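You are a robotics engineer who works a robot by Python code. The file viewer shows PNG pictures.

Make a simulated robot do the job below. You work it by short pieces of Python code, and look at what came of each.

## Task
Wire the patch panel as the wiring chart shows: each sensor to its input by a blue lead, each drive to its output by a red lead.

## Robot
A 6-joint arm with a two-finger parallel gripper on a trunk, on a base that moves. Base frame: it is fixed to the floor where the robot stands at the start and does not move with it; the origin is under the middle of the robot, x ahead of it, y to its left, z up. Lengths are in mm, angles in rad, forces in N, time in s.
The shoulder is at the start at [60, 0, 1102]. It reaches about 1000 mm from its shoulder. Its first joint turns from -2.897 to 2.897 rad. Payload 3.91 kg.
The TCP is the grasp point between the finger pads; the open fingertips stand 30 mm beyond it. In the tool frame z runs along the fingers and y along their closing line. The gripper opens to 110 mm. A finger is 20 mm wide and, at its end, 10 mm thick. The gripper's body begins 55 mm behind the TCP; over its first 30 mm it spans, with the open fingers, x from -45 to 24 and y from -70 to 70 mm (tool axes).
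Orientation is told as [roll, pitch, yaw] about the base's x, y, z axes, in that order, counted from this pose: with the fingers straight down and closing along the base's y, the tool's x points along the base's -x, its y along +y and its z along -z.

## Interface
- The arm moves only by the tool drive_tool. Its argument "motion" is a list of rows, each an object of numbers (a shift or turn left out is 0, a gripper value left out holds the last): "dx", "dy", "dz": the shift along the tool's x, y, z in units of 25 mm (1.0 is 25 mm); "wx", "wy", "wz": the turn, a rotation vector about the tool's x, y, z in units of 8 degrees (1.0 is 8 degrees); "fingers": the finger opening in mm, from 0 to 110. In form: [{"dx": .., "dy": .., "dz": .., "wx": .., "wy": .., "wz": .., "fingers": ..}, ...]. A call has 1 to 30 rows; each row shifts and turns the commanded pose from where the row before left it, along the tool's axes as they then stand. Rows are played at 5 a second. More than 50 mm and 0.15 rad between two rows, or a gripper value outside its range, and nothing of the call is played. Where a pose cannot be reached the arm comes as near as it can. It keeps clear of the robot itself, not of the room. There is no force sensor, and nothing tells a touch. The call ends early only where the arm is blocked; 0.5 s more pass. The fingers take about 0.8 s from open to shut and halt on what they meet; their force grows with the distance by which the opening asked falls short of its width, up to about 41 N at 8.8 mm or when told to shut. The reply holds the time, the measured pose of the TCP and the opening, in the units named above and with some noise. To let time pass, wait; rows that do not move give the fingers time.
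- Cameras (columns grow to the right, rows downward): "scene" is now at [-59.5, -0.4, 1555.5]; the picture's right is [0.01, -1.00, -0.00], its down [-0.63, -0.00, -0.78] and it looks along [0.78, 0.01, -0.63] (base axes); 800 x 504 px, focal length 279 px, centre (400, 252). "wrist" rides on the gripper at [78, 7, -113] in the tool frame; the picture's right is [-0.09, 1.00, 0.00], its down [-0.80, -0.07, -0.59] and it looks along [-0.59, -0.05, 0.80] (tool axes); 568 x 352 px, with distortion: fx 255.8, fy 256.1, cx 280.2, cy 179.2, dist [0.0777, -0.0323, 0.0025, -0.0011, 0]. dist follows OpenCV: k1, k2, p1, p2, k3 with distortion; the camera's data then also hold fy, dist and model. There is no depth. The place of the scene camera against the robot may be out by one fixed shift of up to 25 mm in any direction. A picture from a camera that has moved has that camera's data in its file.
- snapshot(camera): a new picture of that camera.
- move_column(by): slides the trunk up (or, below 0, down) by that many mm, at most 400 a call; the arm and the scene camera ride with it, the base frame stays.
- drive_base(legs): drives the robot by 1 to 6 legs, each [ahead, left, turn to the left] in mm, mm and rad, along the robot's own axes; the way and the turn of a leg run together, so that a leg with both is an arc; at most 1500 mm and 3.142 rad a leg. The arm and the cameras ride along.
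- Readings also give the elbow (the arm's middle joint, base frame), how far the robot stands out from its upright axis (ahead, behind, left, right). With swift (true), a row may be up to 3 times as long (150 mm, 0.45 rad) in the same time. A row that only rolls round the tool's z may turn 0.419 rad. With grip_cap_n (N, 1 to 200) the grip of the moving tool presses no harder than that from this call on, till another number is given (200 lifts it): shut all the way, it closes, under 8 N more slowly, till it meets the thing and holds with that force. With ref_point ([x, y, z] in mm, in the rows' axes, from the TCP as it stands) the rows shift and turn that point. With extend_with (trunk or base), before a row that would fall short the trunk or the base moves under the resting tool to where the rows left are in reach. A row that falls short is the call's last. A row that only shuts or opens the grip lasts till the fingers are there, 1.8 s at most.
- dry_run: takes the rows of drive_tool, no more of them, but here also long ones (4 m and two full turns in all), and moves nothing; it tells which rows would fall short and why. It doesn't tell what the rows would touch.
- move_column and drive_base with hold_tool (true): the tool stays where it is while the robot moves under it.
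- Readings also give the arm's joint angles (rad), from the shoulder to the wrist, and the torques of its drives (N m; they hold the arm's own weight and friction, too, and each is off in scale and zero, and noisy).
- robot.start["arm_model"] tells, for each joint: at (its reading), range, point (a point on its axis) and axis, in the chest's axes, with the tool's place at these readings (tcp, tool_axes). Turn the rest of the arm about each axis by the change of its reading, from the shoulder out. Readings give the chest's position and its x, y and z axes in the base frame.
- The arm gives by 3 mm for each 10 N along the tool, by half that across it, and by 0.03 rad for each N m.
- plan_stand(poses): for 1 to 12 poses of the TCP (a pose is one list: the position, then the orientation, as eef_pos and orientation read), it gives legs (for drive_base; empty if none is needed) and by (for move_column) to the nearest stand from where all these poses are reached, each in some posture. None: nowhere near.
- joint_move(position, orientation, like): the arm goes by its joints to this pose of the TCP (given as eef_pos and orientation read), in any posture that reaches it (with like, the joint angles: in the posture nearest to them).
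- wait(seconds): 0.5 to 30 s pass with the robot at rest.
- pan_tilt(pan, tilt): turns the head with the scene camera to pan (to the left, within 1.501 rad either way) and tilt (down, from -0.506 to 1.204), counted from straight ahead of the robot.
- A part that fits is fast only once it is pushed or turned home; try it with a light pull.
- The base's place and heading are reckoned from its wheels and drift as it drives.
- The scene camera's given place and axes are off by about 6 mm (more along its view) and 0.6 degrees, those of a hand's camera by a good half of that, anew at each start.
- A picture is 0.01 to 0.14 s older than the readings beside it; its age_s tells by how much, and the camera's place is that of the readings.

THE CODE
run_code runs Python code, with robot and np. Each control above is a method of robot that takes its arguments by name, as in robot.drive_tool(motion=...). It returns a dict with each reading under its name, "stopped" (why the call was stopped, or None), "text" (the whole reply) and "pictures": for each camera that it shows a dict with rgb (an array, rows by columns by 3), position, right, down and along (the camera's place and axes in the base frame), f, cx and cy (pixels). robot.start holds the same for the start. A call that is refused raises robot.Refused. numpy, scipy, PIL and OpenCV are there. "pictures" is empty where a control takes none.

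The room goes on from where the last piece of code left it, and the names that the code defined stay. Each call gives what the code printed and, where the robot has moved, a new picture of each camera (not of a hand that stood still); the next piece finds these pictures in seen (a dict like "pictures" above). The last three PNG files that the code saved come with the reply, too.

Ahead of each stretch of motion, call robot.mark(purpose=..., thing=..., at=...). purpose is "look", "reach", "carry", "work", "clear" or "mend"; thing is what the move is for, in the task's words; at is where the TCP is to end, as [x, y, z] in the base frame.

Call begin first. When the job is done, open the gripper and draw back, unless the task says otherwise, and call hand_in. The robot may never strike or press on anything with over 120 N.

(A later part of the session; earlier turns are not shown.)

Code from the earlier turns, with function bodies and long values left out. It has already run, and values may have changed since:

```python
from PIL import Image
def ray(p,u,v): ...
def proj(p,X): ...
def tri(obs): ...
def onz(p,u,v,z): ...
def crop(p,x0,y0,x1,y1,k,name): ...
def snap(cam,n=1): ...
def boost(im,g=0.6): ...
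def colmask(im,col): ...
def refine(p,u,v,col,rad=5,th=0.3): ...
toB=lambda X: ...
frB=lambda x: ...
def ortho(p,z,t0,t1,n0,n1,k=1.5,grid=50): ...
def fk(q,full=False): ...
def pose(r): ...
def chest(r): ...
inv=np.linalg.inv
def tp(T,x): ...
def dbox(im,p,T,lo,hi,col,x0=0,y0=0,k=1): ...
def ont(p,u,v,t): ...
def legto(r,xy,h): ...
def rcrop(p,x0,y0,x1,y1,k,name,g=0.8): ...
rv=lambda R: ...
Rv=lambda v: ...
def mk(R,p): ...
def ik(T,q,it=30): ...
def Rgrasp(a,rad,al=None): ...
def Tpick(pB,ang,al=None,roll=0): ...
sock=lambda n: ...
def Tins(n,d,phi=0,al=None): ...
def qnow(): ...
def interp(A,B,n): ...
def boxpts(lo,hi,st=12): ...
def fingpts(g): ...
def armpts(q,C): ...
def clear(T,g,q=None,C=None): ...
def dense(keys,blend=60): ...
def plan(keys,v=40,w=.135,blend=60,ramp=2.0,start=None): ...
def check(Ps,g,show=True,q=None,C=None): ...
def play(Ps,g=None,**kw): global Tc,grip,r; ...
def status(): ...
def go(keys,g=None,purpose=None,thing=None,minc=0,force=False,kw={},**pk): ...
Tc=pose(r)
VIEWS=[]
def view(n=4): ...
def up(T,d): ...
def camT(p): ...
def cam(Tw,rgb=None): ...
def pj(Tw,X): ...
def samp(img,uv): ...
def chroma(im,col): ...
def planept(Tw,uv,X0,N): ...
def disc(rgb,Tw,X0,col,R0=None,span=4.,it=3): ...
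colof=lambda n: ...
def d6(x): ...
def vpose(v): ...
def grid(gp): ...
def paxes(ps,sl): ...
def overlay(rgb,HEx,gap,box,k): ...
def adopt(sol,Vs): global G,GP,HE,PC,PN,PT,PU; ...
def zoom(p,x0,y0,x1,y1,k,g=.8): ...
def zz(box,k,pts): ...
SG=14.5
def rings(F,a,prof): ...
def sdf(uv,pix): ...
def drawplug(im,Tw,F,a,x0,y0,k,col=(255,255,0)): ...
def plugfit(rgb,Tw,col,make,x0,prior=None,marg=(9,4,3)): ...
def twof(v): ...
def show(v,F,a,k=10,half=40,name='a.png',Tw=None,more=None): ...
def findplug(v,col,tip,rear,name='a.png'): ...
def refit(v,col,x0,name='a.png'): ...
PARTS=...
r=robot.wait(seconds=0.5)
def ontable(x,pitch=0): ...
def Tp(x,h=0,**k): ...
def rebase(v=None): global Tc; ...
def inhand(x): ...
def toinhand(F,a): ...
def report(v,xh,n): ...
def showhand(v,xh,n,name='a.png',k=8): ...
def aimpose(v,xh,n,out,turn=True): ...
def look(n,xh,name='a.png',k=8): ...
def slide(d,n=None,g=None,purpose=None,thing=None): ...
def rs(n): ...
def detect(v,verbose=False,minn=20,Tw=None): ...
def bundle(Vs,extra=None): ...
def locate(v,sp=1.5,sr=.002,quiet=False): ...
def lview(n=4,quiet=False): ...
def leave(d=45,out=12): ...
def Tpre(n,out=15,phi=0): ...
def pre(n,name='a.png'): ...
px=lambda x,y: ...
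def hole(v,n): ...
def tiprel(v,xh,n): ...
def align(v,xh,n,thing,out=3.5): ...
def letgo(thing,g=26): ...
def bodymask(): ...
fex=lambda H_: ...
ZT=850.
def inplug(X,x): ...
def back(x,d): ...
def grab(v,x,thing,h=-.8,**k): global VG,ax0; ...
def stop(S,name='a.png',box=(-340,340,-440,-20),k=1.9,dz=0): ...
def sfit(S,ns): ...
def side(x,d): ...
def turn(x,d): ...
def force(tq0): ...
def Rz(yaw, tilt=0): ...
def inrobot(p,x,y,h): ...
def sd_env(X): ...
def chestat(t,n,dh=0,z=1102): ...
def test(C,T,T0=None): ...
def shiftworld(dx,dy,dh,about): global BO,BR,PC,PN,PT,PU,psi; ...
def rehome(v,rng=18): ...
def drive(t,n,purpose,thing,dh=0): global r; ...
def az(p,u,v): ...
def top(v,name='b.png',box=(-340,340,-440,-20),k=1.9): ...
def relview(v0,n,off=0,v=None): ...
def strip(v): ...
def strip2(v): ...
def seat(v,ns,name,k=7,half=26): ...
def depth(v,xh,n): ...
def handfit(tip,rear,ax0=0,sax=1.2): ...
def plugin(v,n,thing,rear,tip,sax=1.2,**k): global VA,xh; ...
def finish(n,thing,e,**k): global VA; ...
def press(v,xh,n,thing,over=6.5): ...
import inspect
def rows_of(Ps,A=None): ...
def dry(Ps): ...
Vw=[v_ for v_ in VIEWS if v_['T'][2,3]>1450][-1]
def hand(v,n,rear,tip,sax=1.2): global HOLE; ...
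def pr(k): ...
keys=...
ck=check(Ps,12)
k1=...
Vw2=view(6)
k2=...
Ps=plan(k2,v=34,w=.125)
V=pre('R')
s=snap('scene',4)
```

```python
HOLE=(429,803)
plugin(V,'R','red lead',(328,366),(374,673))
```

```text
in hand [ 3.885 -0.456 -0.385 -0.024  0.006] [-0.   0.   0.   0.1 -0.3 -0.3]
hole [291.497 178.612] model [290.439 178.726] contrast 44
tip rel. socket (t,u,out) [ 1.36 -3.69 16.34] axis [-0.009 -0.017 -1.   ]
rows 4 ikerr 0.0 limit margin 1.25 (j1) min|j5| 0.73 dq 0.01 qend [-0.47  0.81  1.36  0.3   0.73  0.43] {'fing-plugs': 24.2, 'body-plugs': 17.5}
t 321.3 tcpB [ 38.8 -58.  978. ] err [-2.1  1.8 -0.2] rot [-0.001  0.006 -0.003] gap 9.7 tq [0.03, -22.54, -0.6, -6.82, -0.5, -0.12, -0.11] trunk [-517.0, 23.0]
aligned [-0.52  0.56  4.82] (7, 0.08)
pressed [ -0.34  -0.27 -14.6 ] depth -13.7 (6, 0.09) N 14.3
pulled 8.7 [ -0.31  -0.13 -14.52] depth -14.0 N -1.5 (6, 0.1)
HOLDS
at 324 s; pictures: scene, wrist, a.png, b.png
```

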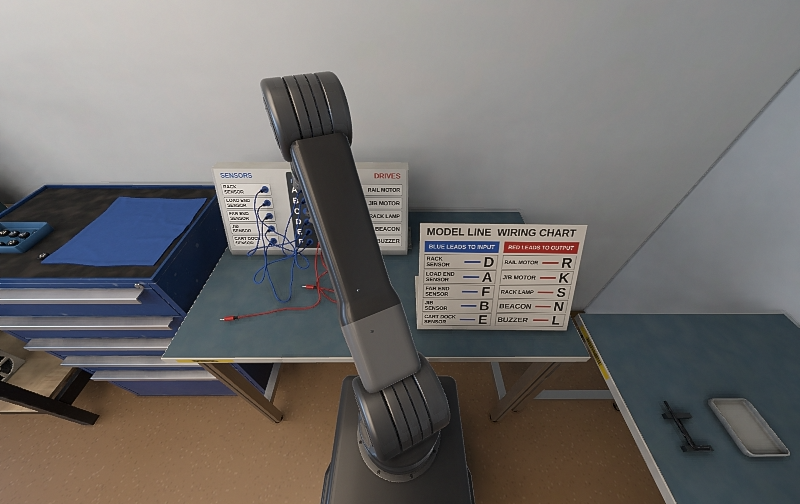

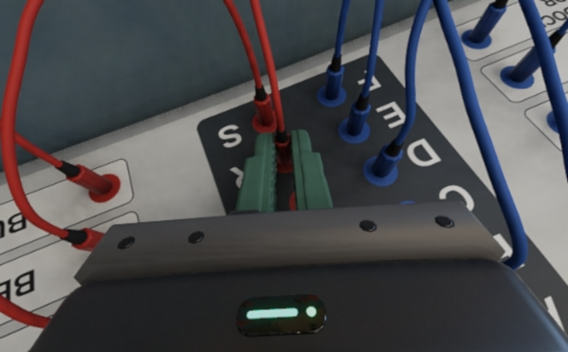

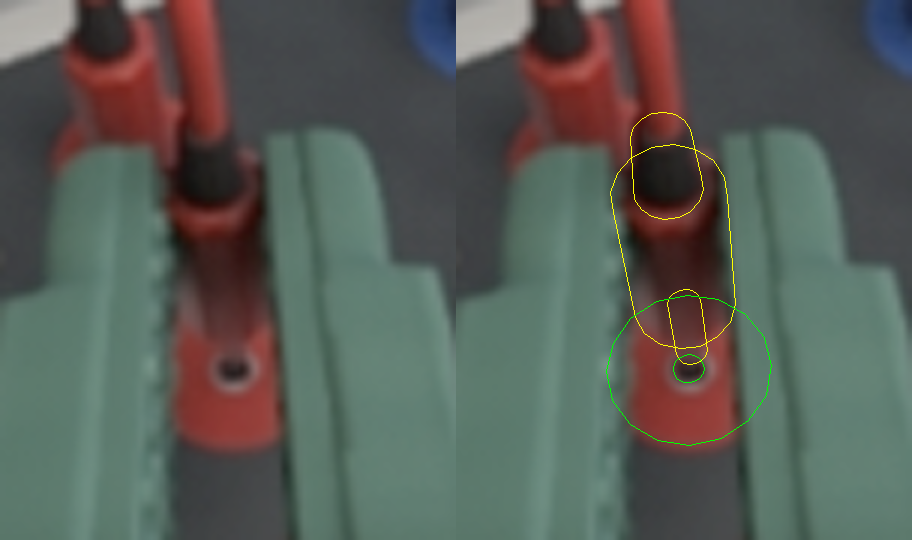

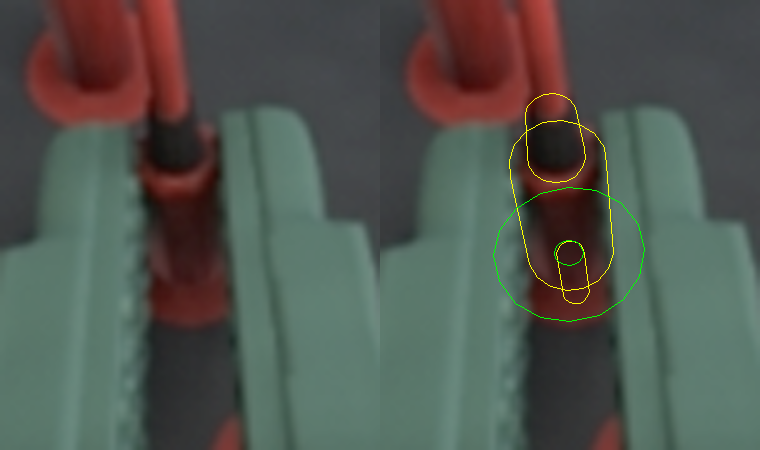

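```python
vs=[v_ for v_ in VIEWS[-25:] if abs(toB(v_['T'][:3,3])[1]+355)<20]
print([toB(v_['T'][:3,3]).round() for v_ in vs])
ims=[]
for v_ in vs:
    u,w=pj(twof(v_),frB([232,-250,ZT+6]))[0];x0=int(np.clip(u-60,0,568-120));y0=int(np.clip(w-60,0,352-120));print(x0,y0)
    ims.append(zoom(v_,x0,y0,x0+120,y0+120,4,.7))
Image.fromarray(np.concatenate(ims,1)).save('a.png')
xb=[233,-249,.25]
keys=[(leave(),20),(mk(Rz(1.2,.5),frB([90,-170,1070])),60),Tp(back(xb,20),60)]
Ps=plan(keys);ck=check(Ps+interp(Ps[-1],Tp(back(xb,30),0),4)+[Tp(xb,0)],26);print(ck['Q'][::2].round(2))
o=ortho(s,ZT+4,-300,400,-430,-20,1.9);Image.fromarray(o).save('b.png')
```

```text
[array([ 218., -344.,  972.]), array([ 203., -361.,  925.]), array([ 206., -364.,  883.])]
347 0
426 0
448 28
rows 20 ikerr 0.0 limit margin 0.09 (j5) min|j5| 0.58 dq 0.30 qend [-0.58  0.88  2.13 -1.05  0.58  2.91] {'fing-table': 0.1, 'fing-panel': 19.8, 'fing-plugs': 9.6, 'body-plugs': 20.5}
[[-0.46  0.85  1.3   0.3   0.76  0.41]
 [-0.45  0.76  1.35  0.29  0.8   0.43]
 [-0.56  0.61  1.59 -0.06  0.65  0.84]
 [-0.67  0.51  1.81 -0.55  0.62  1.44]
 [-0.73  0.5   1.95 -0.78  0.7   1.91]
 [-0.73  0.56  2.01 -0.81  0.74  2.2 ]
 [-0.71  0.63  2.06 -0.8   0.74  2.45]
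 [-0.68  0.69  2.09 -0.77  0.73  2.64]
 [-0.68  0.75  2.1  -0.8   0.69  2.72]
 [-0.68  0.84  2.1  -0.88  0.63  2.83]
 [-0.58  0.88  2.13 -1.05  0.58  2.91]]
at 324 s; pictures: a.png, b.png
```

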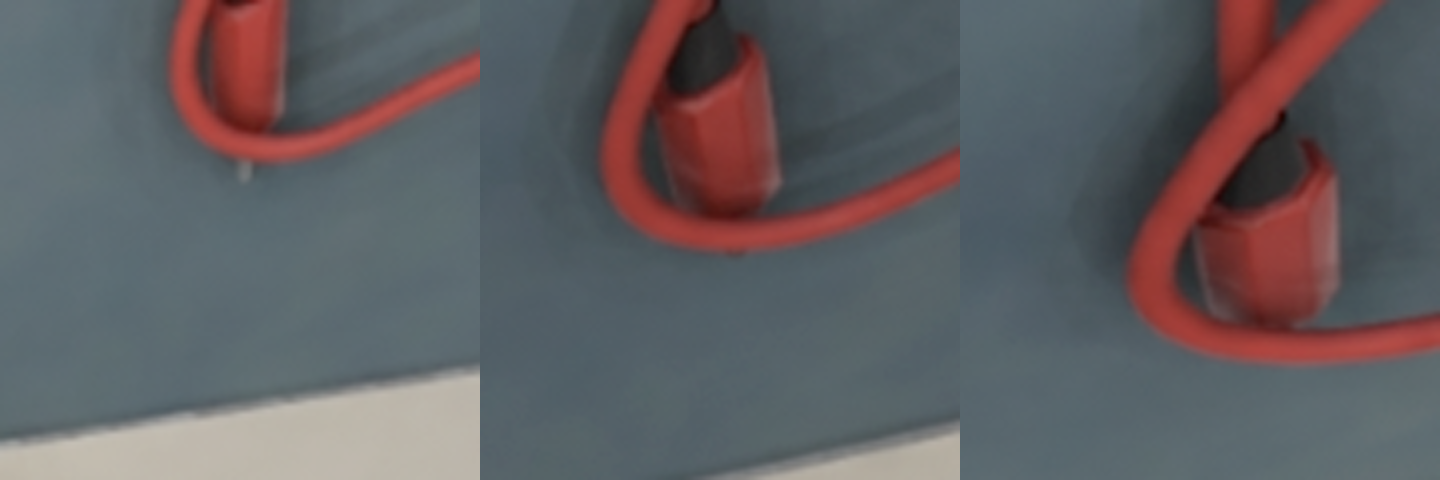

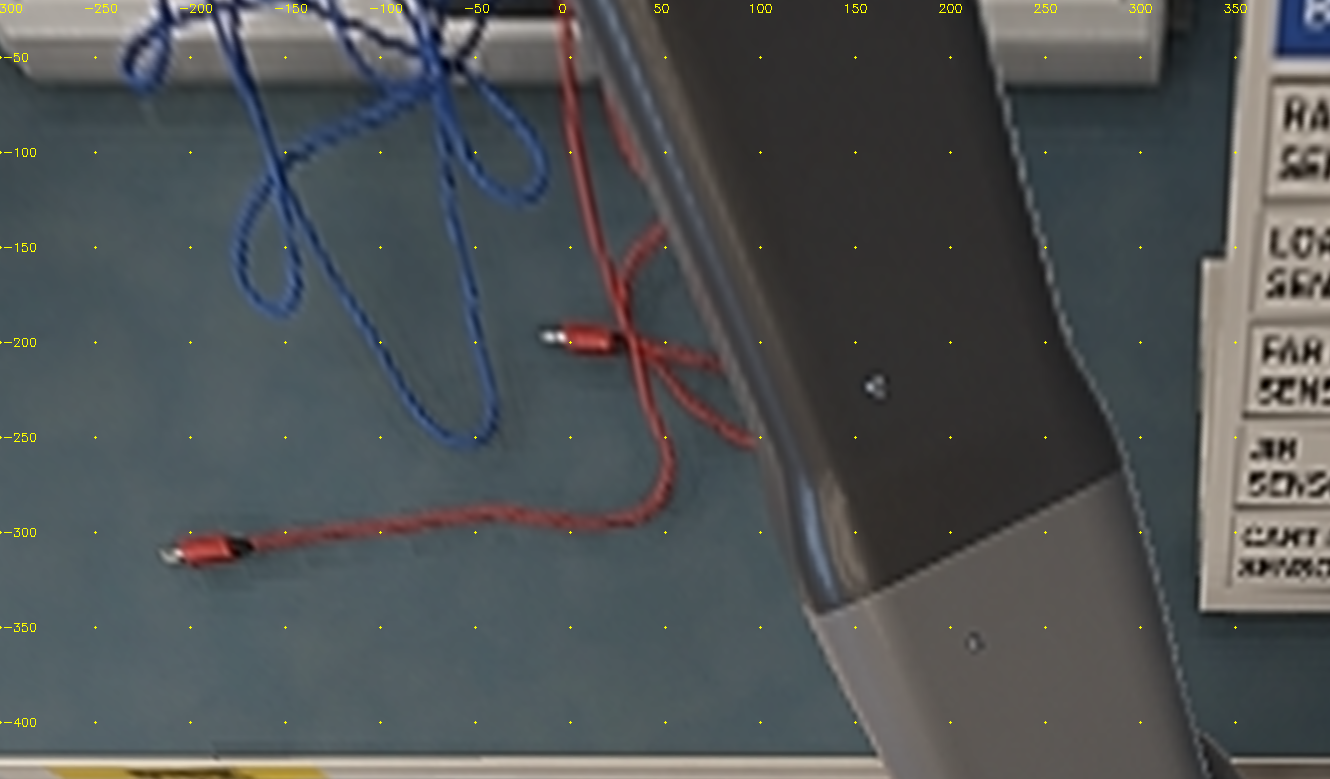

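```python
letgo('red lead',24)
keys=[(leave(),20),(mk(Rz(1.2,.5),frB([80,-170,1060])),60),Tp([162,-266,.2],55)]
go(keys,purpose='reach',thing='red lead',minc=-1)
V=lview();top(V,'b.png',(100,340,-350,-170),5);xn=refit(V,'r',xb)
```

```text
rows 15 ikerr 0.0 limit margin 0.31 (j5) min|j5| 0.60 dq 0.32 qend [-0.81  0.74  2.   -0.6   0.81  2.69] {'fing-panel': 17.7, 'fing-plugs': 7.4, 'body-plugs': 19.0}
t 327.9 tcpB [ 146.  -269.7  936.6] err [-1.8 -0.8  0.5] rot [-0.001  0.001  0.004] gap 23.8 tq [0.13, -17.48, -0.63, -1.67, -0.23, 0.68, -0.17] trunk [-517.0, 23.0]
no sockets
plug [ 232.285 -252.337    0.217] from [ 233.   -249.      0.25] rms 0.417
at 328 s; pictures: scene, wrist, b.png, a.png
```

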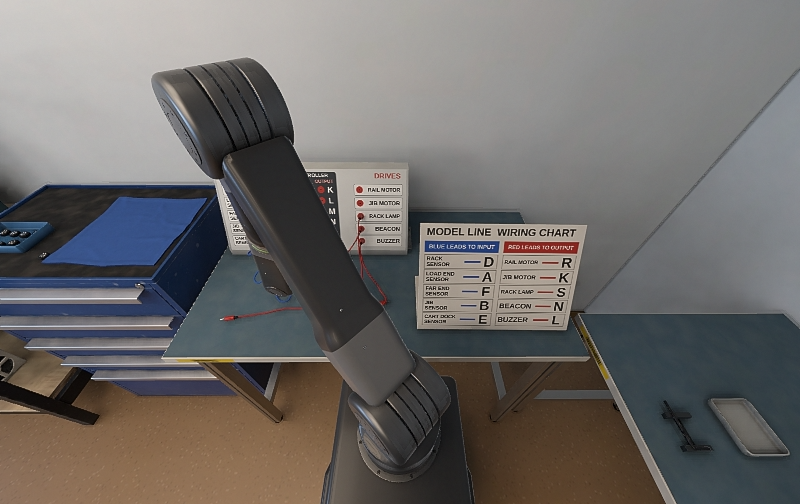

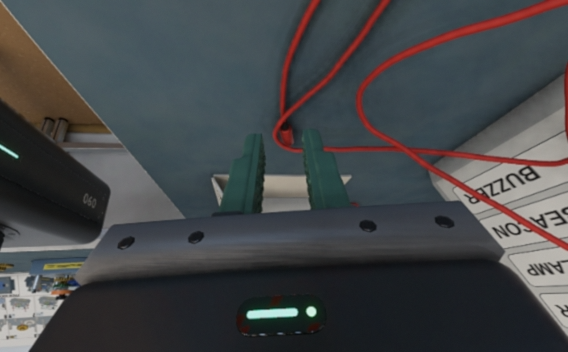

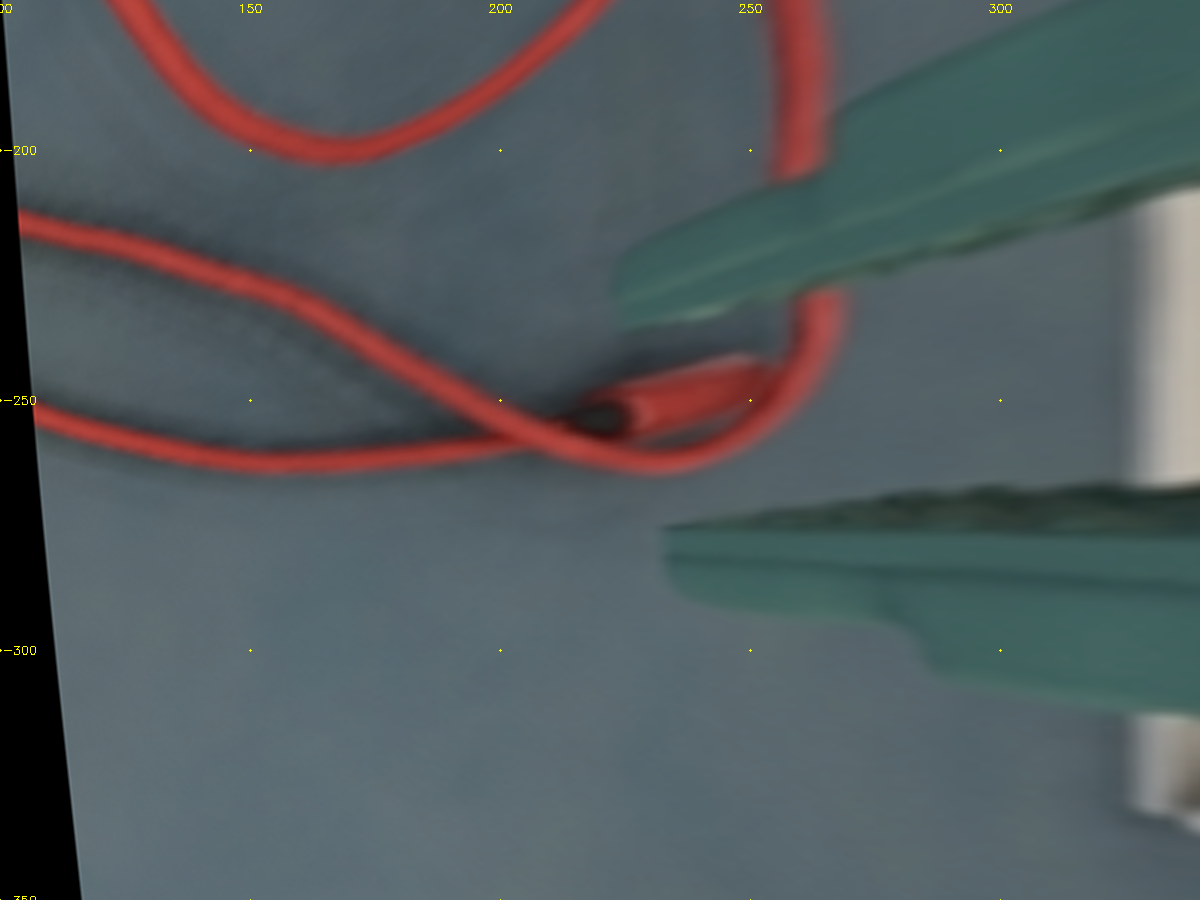

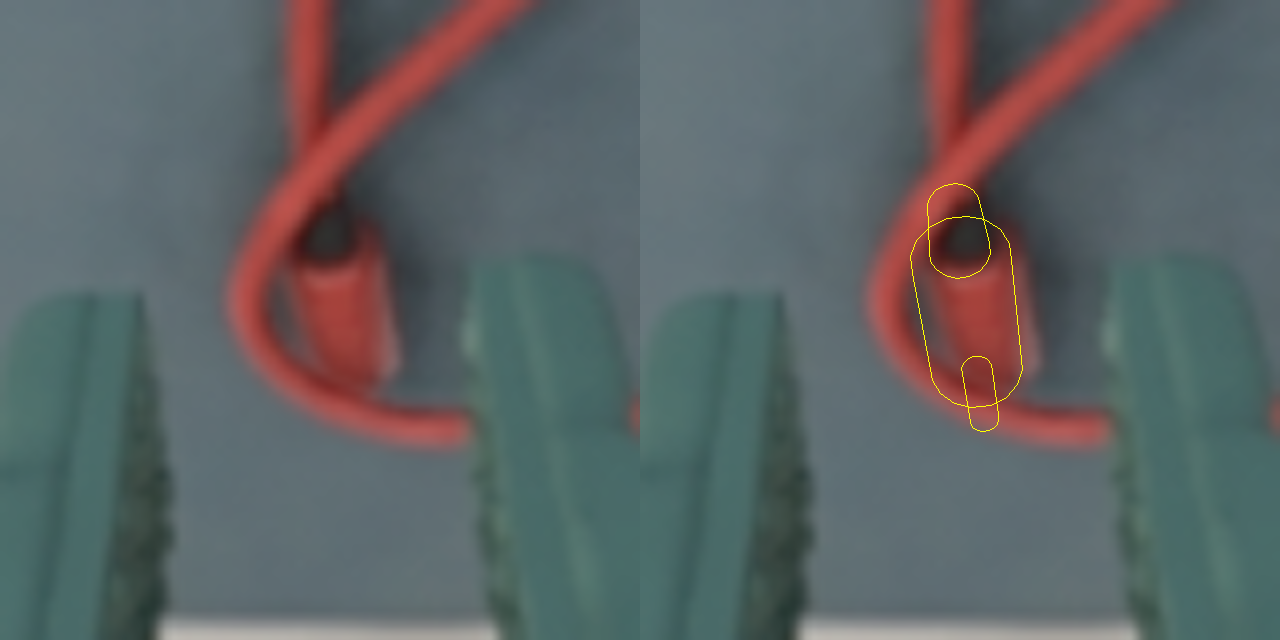

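```python
rebase(V);xp=[158,-262.3,.1]
go([Tp(xp,-.8)],g=17,purpose='reach',thing='red lead',v=16,minc=-2,ramp=1.5)
play([Tc],g=2);status()
keys=[(Tp([128,-275,.25],3),20),Tp([108,-340,.65],3)]
go(keys,purpose='work',thing='red lead',v=14,w=.1,minc=-2,ramp=1.5)
V=lview();top(V,'b.png',(60,300,-400,-190),5)
```

```text
rows 6 ikerr 0.0 limit margin 0.19 (j5) min|j5| 0.73 dq 0.04 qend [-0.79  0.91  1.95 -0.61  0.73  2.81] {'fing-table': -0.7}
t 329.4 tcpB [ 145.  -264.7  880.2] err [ 1.4 -0.9 -0.1] rot [ 0.001 -0.002 -0.004] gap 16.6 tq [-1.22, -16.3, -0.63, -1.41, 0.1, -0.56, -0.21] trunk [-517.0, 23.0]
t 330.2 tcpB [ 144.4 -264.8  880.1] err [ 0.9 -1.  -0.2] rot [-0.002 -0.004 -0.003] gap 1.8 tq [0.1, -17.16, -0.63, -0.43, 0.19, -0.05, -0.18] trunk [-517.0, 23.0]
rows 9 ikerr 0.0 limit margin -0.03 (j5) min|j5| 0.55 dq 0.08 qend [-1.09  0.86  2.21 -1.04  0.55  3.03] {'fing-table': -0.0}
Traceback (most recent call last):
  File "code130", line 5, in <module>
    go(keys,purpose='work',thing='red lead',v=14,w=.1,minc=-2,ramp=1.5)
    ~~^^^^^^^^^^^^^^^^^^^^^^^^^^^^^^^^^^^^^^^^^^^^^^^^^^^^^^^^^^^^^^^^^
  File "code13", line 92, in go
    if not force and (not ck['ok'] or any(v<minc for v in ck['low'].values())): raise RuntimeError('path refused')
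                                                                                ^^^^^^^^^^^^^^^^^^^^^^^^^^^^^^^^^^
RuntimeError: path refused
at 330 s; pictures: scene, wrist
```

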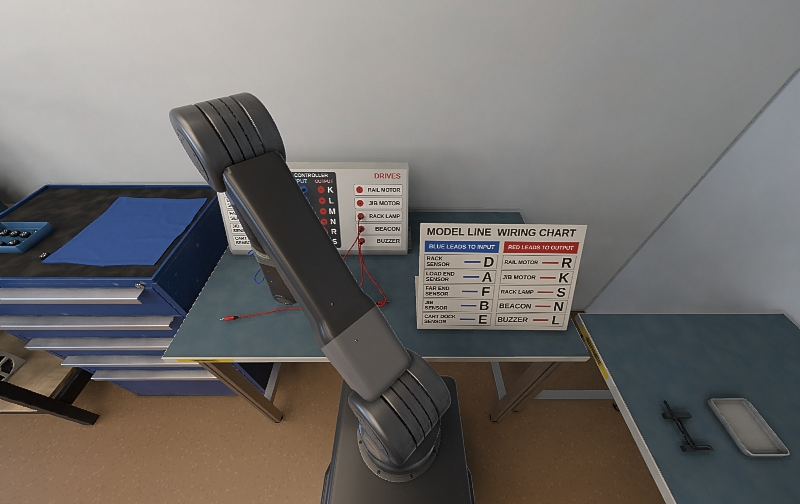

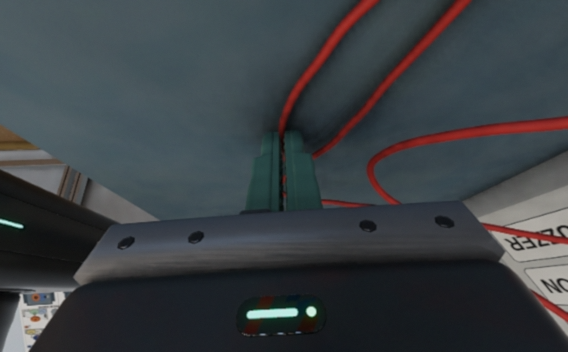

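```python
C=chest(r);q_=qnow()
for t_,n_ in ((150,-290),(150,-320),(120,-290),(180,-320),(130,-270)):
    out=[]
    for y_ in (-.2,0,.2,.4,.6,.9):
        q=q_.copy()
        for M in interp(Tc,Tp([t_,n_,y_],0),10): q,e=ik(inv(C)@M,q)
        out.append(q[5].round(2))
    print(t_,n_,np.array(out))
```

```text
150 -290 [2.89 2.86 2.87 2.92 3.03 3.22]
150 -320 [2.94 2.92 2.94 3.01 3.13 3.33]
120 -290 [2.89 2.85 2.83 2.85 2.93 3.11]
180 -320 [2.95 2.95 3.   3.12 3.27 3.42]
130 -270 [2.86 2.82 2.8  2.82 2.9  3.07]
at 330 s; pictures: none, as the robot has not moved
```

```python
keys=[(Tp([130,-283,.2],3),20),Tp([88,-310,.3],3)]
go(keys,purpose='work',thing='red lead',v=14,w=.1,minc=-2,ramp=1.5)
V=lview();top(V,'b.png',(60,300,-400,-190),5)
s=snap('scene',4);Image.fromarray(s['rgb'][130:390,150:450]).resize((1200,1040),Image.LANCZOS).save('c.png')
```

```text
rows 8 ikerr 0.0 limit margin 0.18 (j5) min|j5| 0.73 dq 0.04 qend [-1.04  0.89  1.96 -0.58  0.74  2.83] {'fing-table': -0.1}
t 332.4 tcpB [  74.1 -315.4  883.6] err [-0.1 -1.1 -0.5] rot [ 0.008  0.002 -0.001] gap 1.8 tq [0.39, -18.47, -0.74, -1.23, -0.15, 0.65, -0.16] trunk [-517.0, 23.0]
locate {'D5': 29} shift [1.74 0.07 1.31] [ 0.    -0.     0.001] res 0.05
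at 332 s; pictures: scene, wrist, b.png, c.png
```

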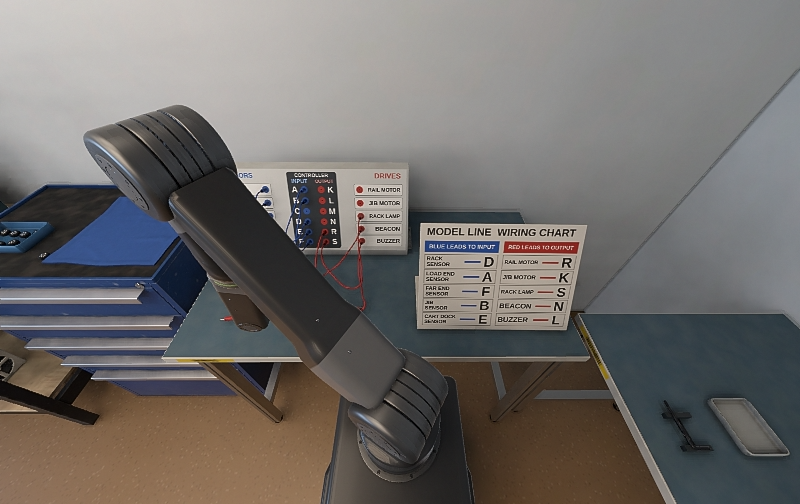

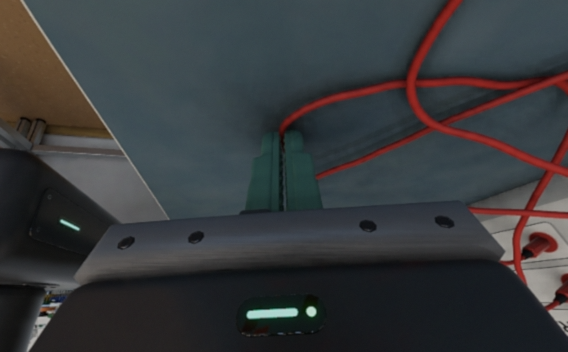

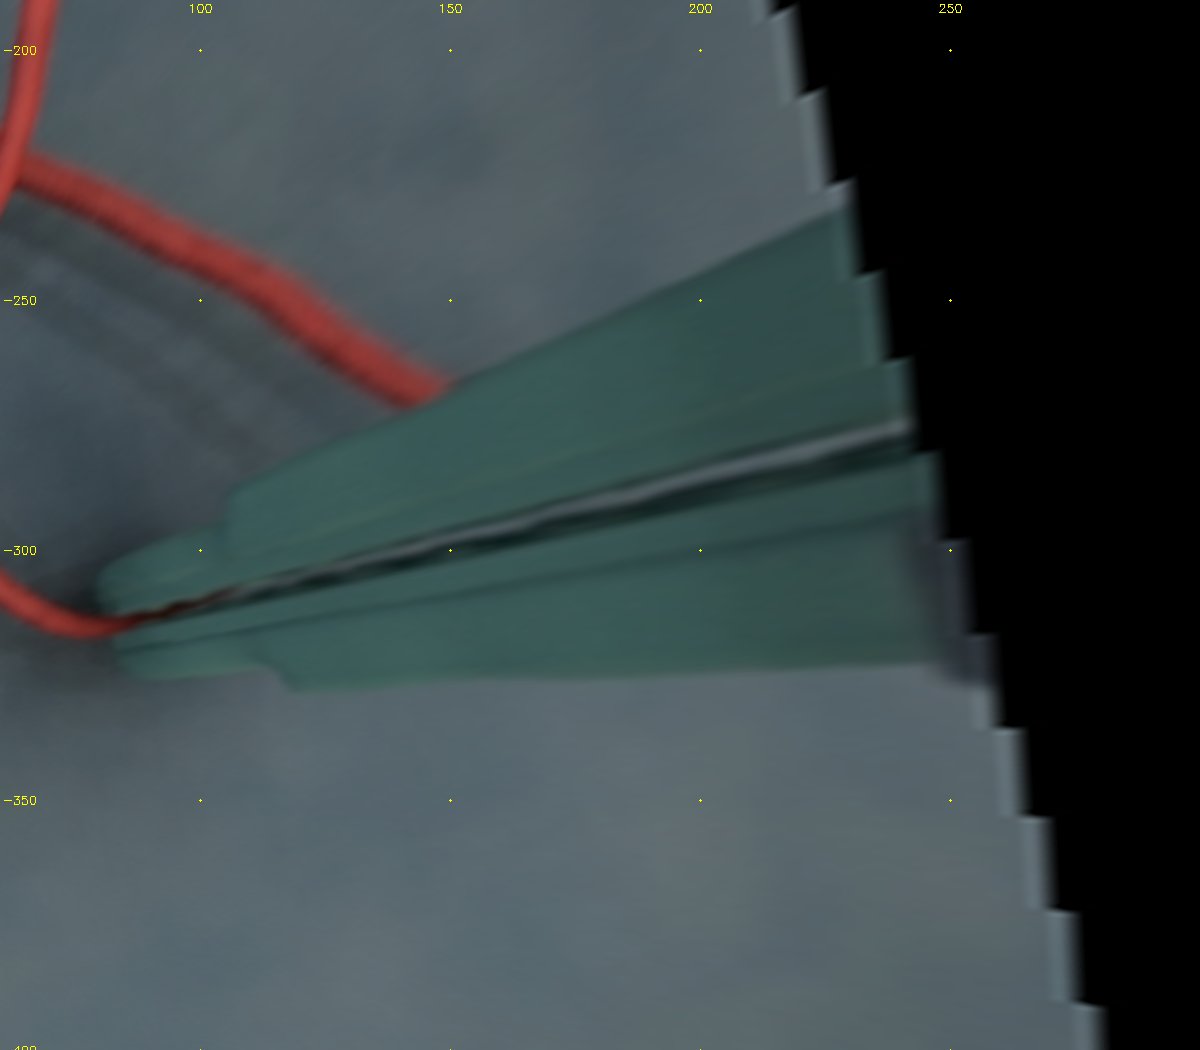

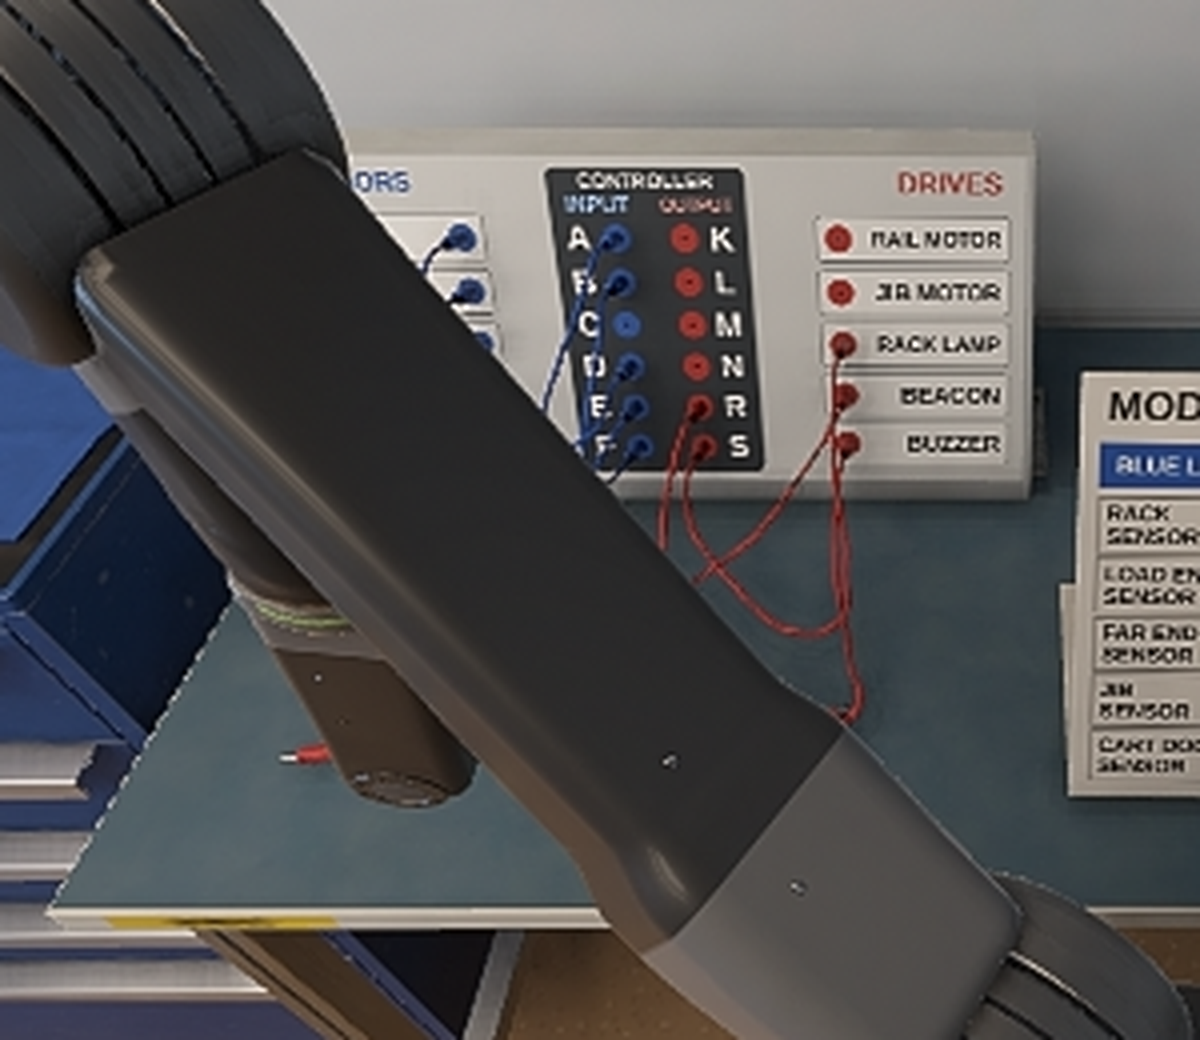

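```python
play([Tc],g=20)
go([(up(Tc,30),20),Tp([135,-290,.35],50)],g=24,purpose='reach',thing='red lead',v=20,minc=-2,ramp=1.5)
V=lview();top(V,'b.png',(80,260,-360,-200),6.5)
Image.fromarray(zoom(V,200,20,400,180,6,.75)).save('a.png')
```

```text
rows 6 ikerr 0.0 limit margin 0.19 (j5) min|j5| 0.75 dq 0.04 qend [-0.92  0.75  2.06 -0.66  0.75  2.72] {'fing-table': 10.4}
t 335.3 tcpB [ 123.1 -296.8  931.5] err [ 1.7 -1.8  0.4] rot [ 0.008 -0.001  0.003] gap 23.8 tq [0.46, -16.1, -0.46, -1.95, -0.31, 0.6, -0.1] trunk [-517.0, 23.0]
locate {'D5': 29} shift [ 1.14 -0.24  0.61] [ 0. -0.  0.] res 0.04
at 335 s; pictures: scene, wrist, b.png, a.png
```

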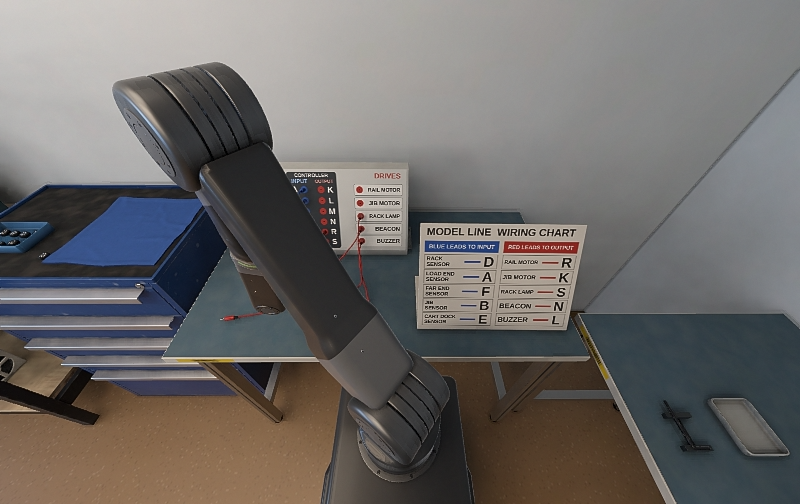

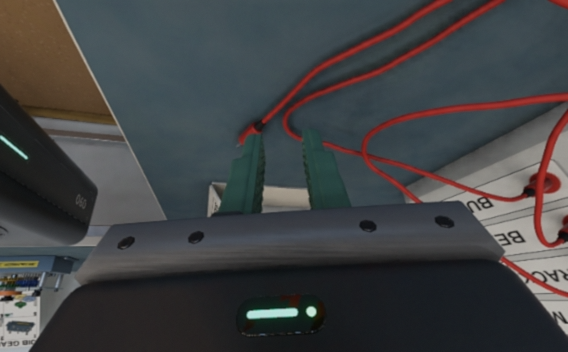

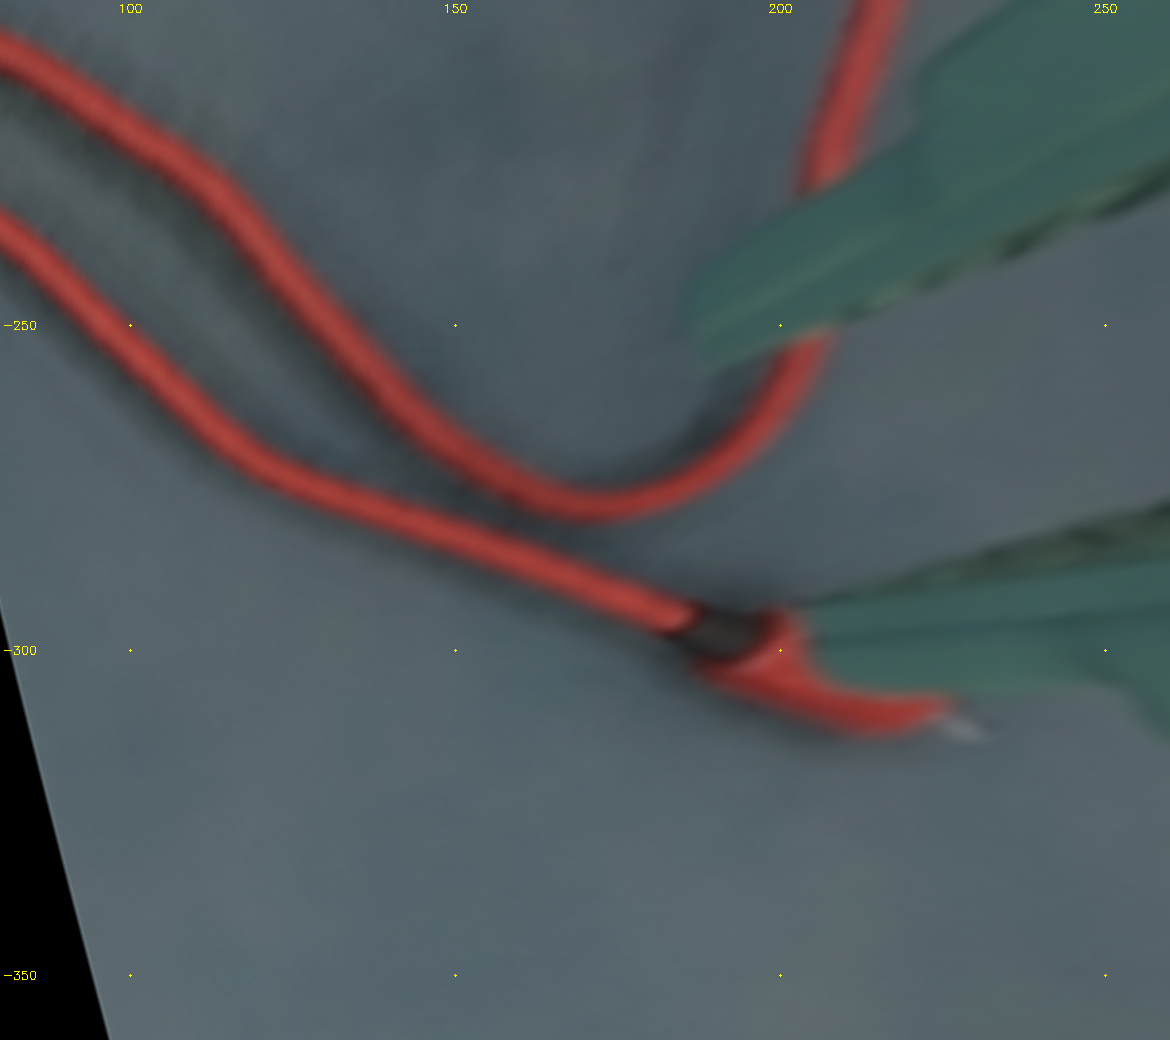

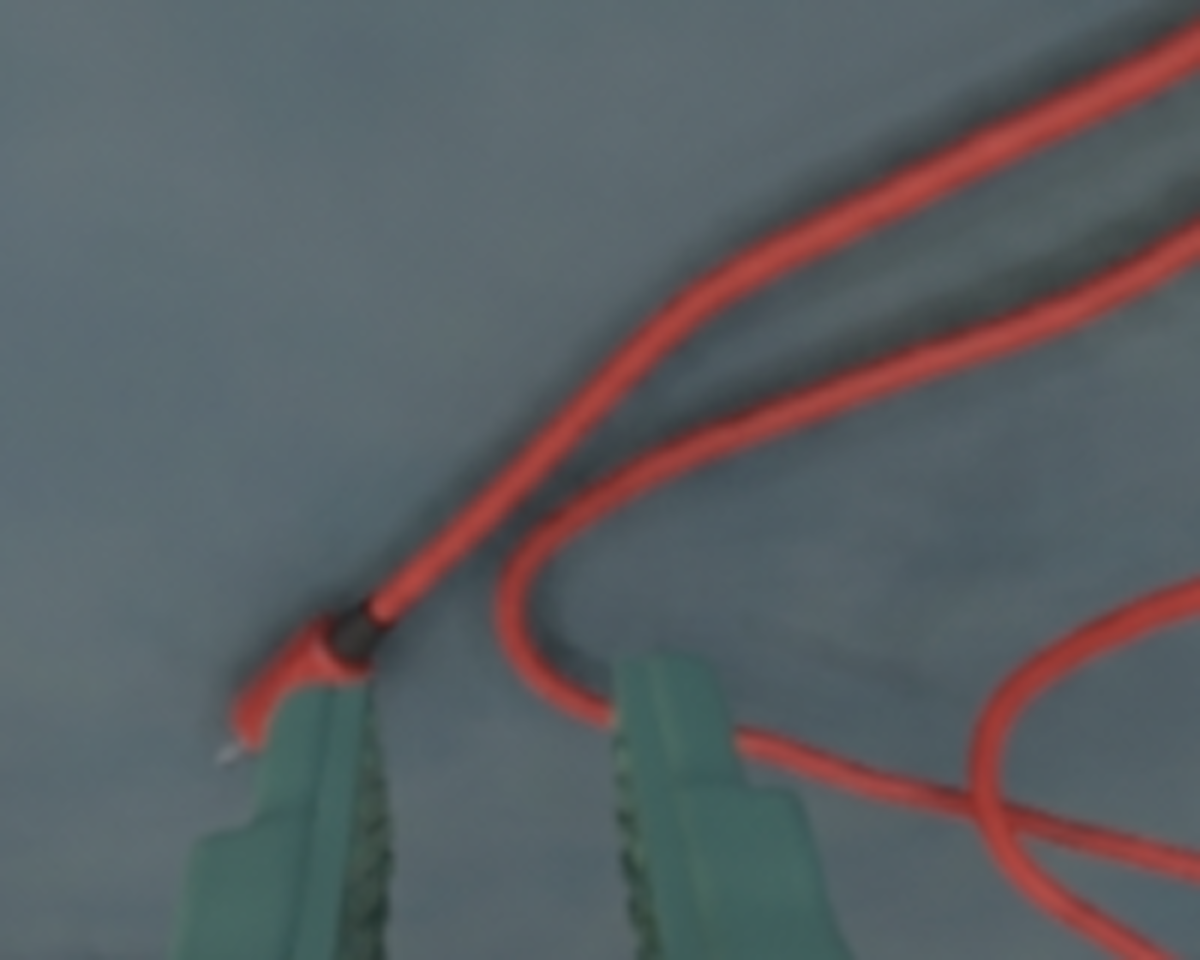

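```python
xb=[202,-303,-.38]
Ps=plan([Tp(xb,45),Tp(xb,-.8)]);ck=check(Ps,24)
ro=0 if ck['Q'][:,5].max()<2.97 else -.04
go([Tp(xb,45,roll=ro)],purpose='reach',thing='red lead',v=24,minc=-1,ramp=1.5)
V=lview();xn=refit(V,'r',xb);top(V,'b.png',(130,270,-360,-240),7);print(ro)
```

```text
rows 9 ikerr 0.0 limit margin 0.06 (j5) min|j5| 0.76 dq 0.06 qend [-0.69  0.89  1.96 -0.35  0.78  2.95] {'fing-table': -0.7}
rows 8 ikerr 0.0 limit margin 0.11 (j5) min|j5| 0.76 dq 0.06 qend [-0.69  0.77  1.97 -0.31  0.9   2.89] {}
t 337.3 tcpB [ 190.7 -297.8  926.1] err [ 2.1 -0.2 -0. ] rot [ 0.011  0.001 -0.002] gap 23.8 tq [0.35, -16.81, -0.87, -2.22, -0.28, 0.74, -0.09] trunk [-517.0, 23.0]
no sockets
plug [ 201.462 -301.624   -0.399] from [ 202.   -303.     -0.38] rms 0.200
0
at 337 s; pictures: scene, wrist, a.png, b.png
```

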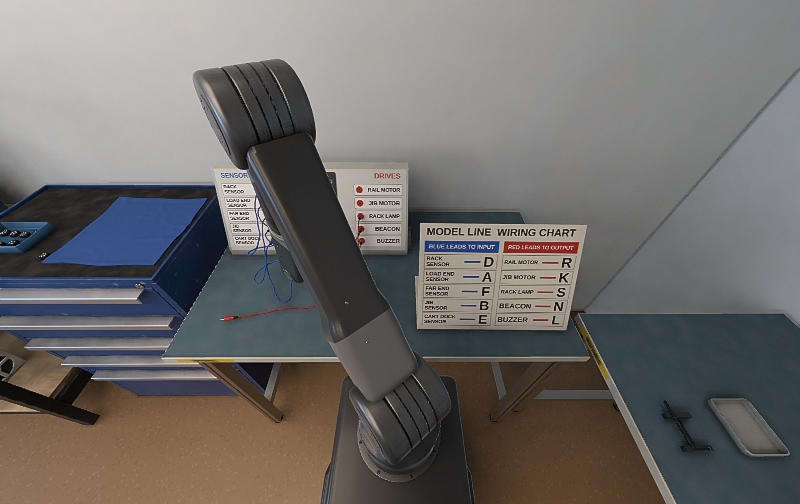

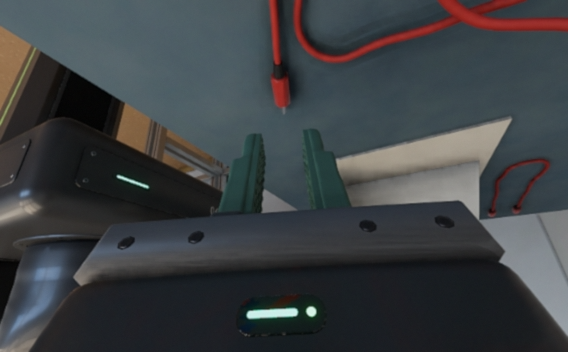

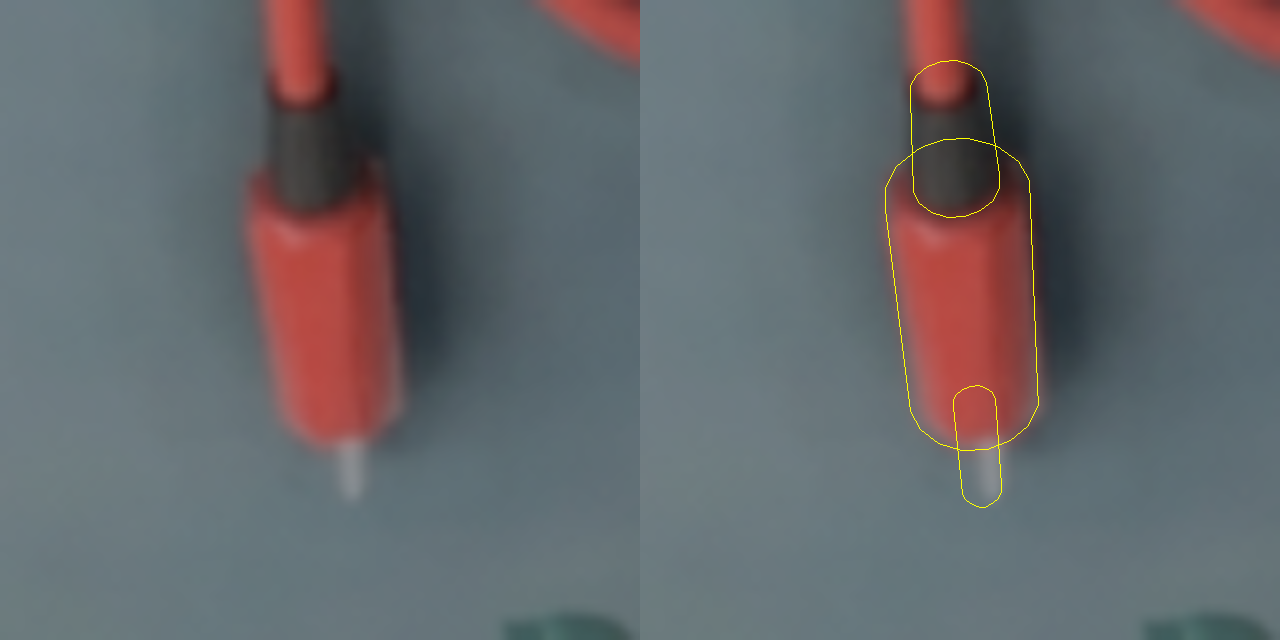

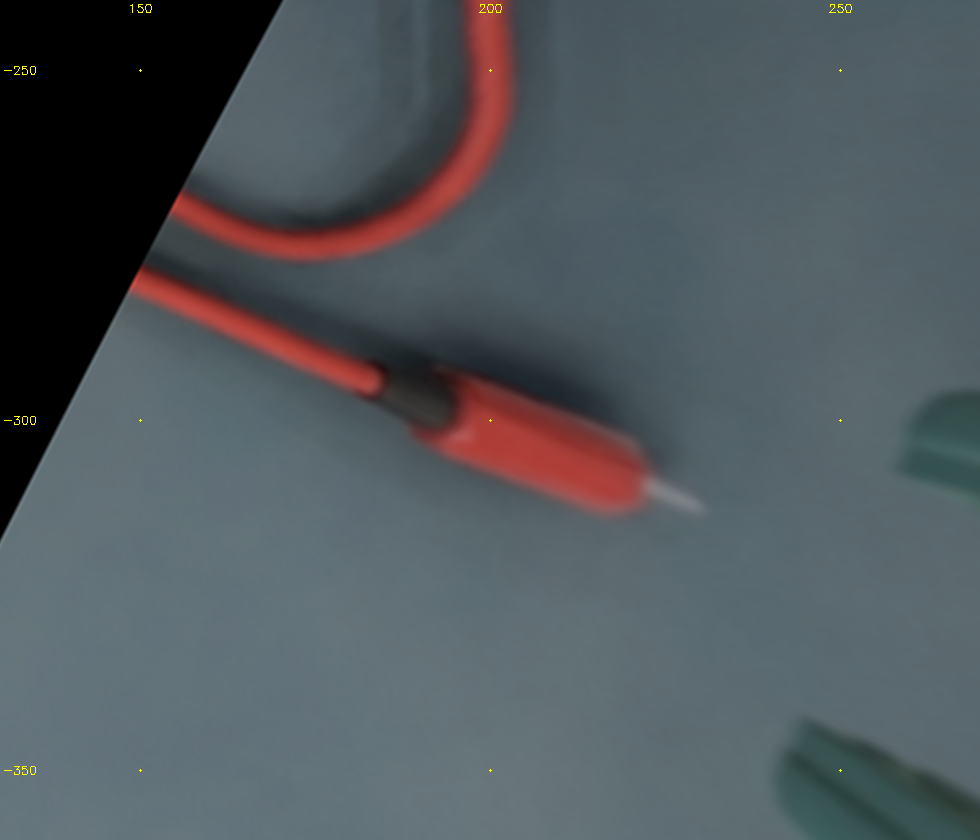

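```python
grab(V,xn,'red lead')
keys=[(up(Tc,90),45),(mk(Rz(.7,.55),frB([140,-235,1030])),70),(Tpre('N',65,.35),30),Tpre('N',15,.35)]
go(keys,purpose='carry',thing='red lead',v=28,w=.12,minc=-2)
V=pre('N')
s=snap('scene',4);Image.fromarray(s['rgb'][130:390,150:450]).resize((1200,1040),Image.LANCZOS).save('c.png')
```

```text
rows 5 ikerr 0.0 limit margin 0.05 (j5) min|j5| 0.79 dq 0.04 qend [-0.68  0.89  1.95 -0.34  0.79  2.95] {'fing-table': -0.7}
t 338.5 tcpB [ 187.1 -296.3  881.7] err [-1.  -0.3  1.4] rot [-0.009 -0.001 -0.005] gap 23.4 tq [-0.68, -16.24, -0.77, -0.52, 0.13, -0.05, -0.08] trunk [-517.0, 23.0]
t 339.3 tcpB [ 186.6 -296.3  880.9] err [-1.5 -0.3  0.6] rot [-0.004 -0.002 -0.004] gap 9.9 tq [1.06, -16.89, -0.72, -1.38, -0.36, 0.27, -0.1] trunk [-517.0, 23.0]
no sockets
from table [ 1.171 -0.307  0.218 -0.003 -0.006]
rows 23 ikerr 0.0 limit margin 0.05 (j5) min|j5| 0.61 dq 0.27 qend [-0.45  0.78  1.3   0.3   0.85  0.43] {'fing-table': 9.3, 'body-plugs': 20.1}
t 344.4 tcpB [  42.5  -52.2 1012.5] err [ 1.2 -1.5 -0.5] rot [-0.    -0.005 -0.   ] gap 9.9 tq [-0.03, -21.57, -0.83, -7.63, -0.53, -0.1, -0.08] trunk [-517.0, 23.0]
locate {'S2': 36, 'S3': 35, 'S5': 25, 'C': 48, 'D': 27, 'E': 30, 'F': 33, 'N': 25, 'S': 25, 'D4': 33, 'D5': 35} shift [ 1.65 -0.8   1.45] [-0.001  0.     0.003] res 0.20
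at 344 s; pictures: scene, wrist, a.png, c.png
```

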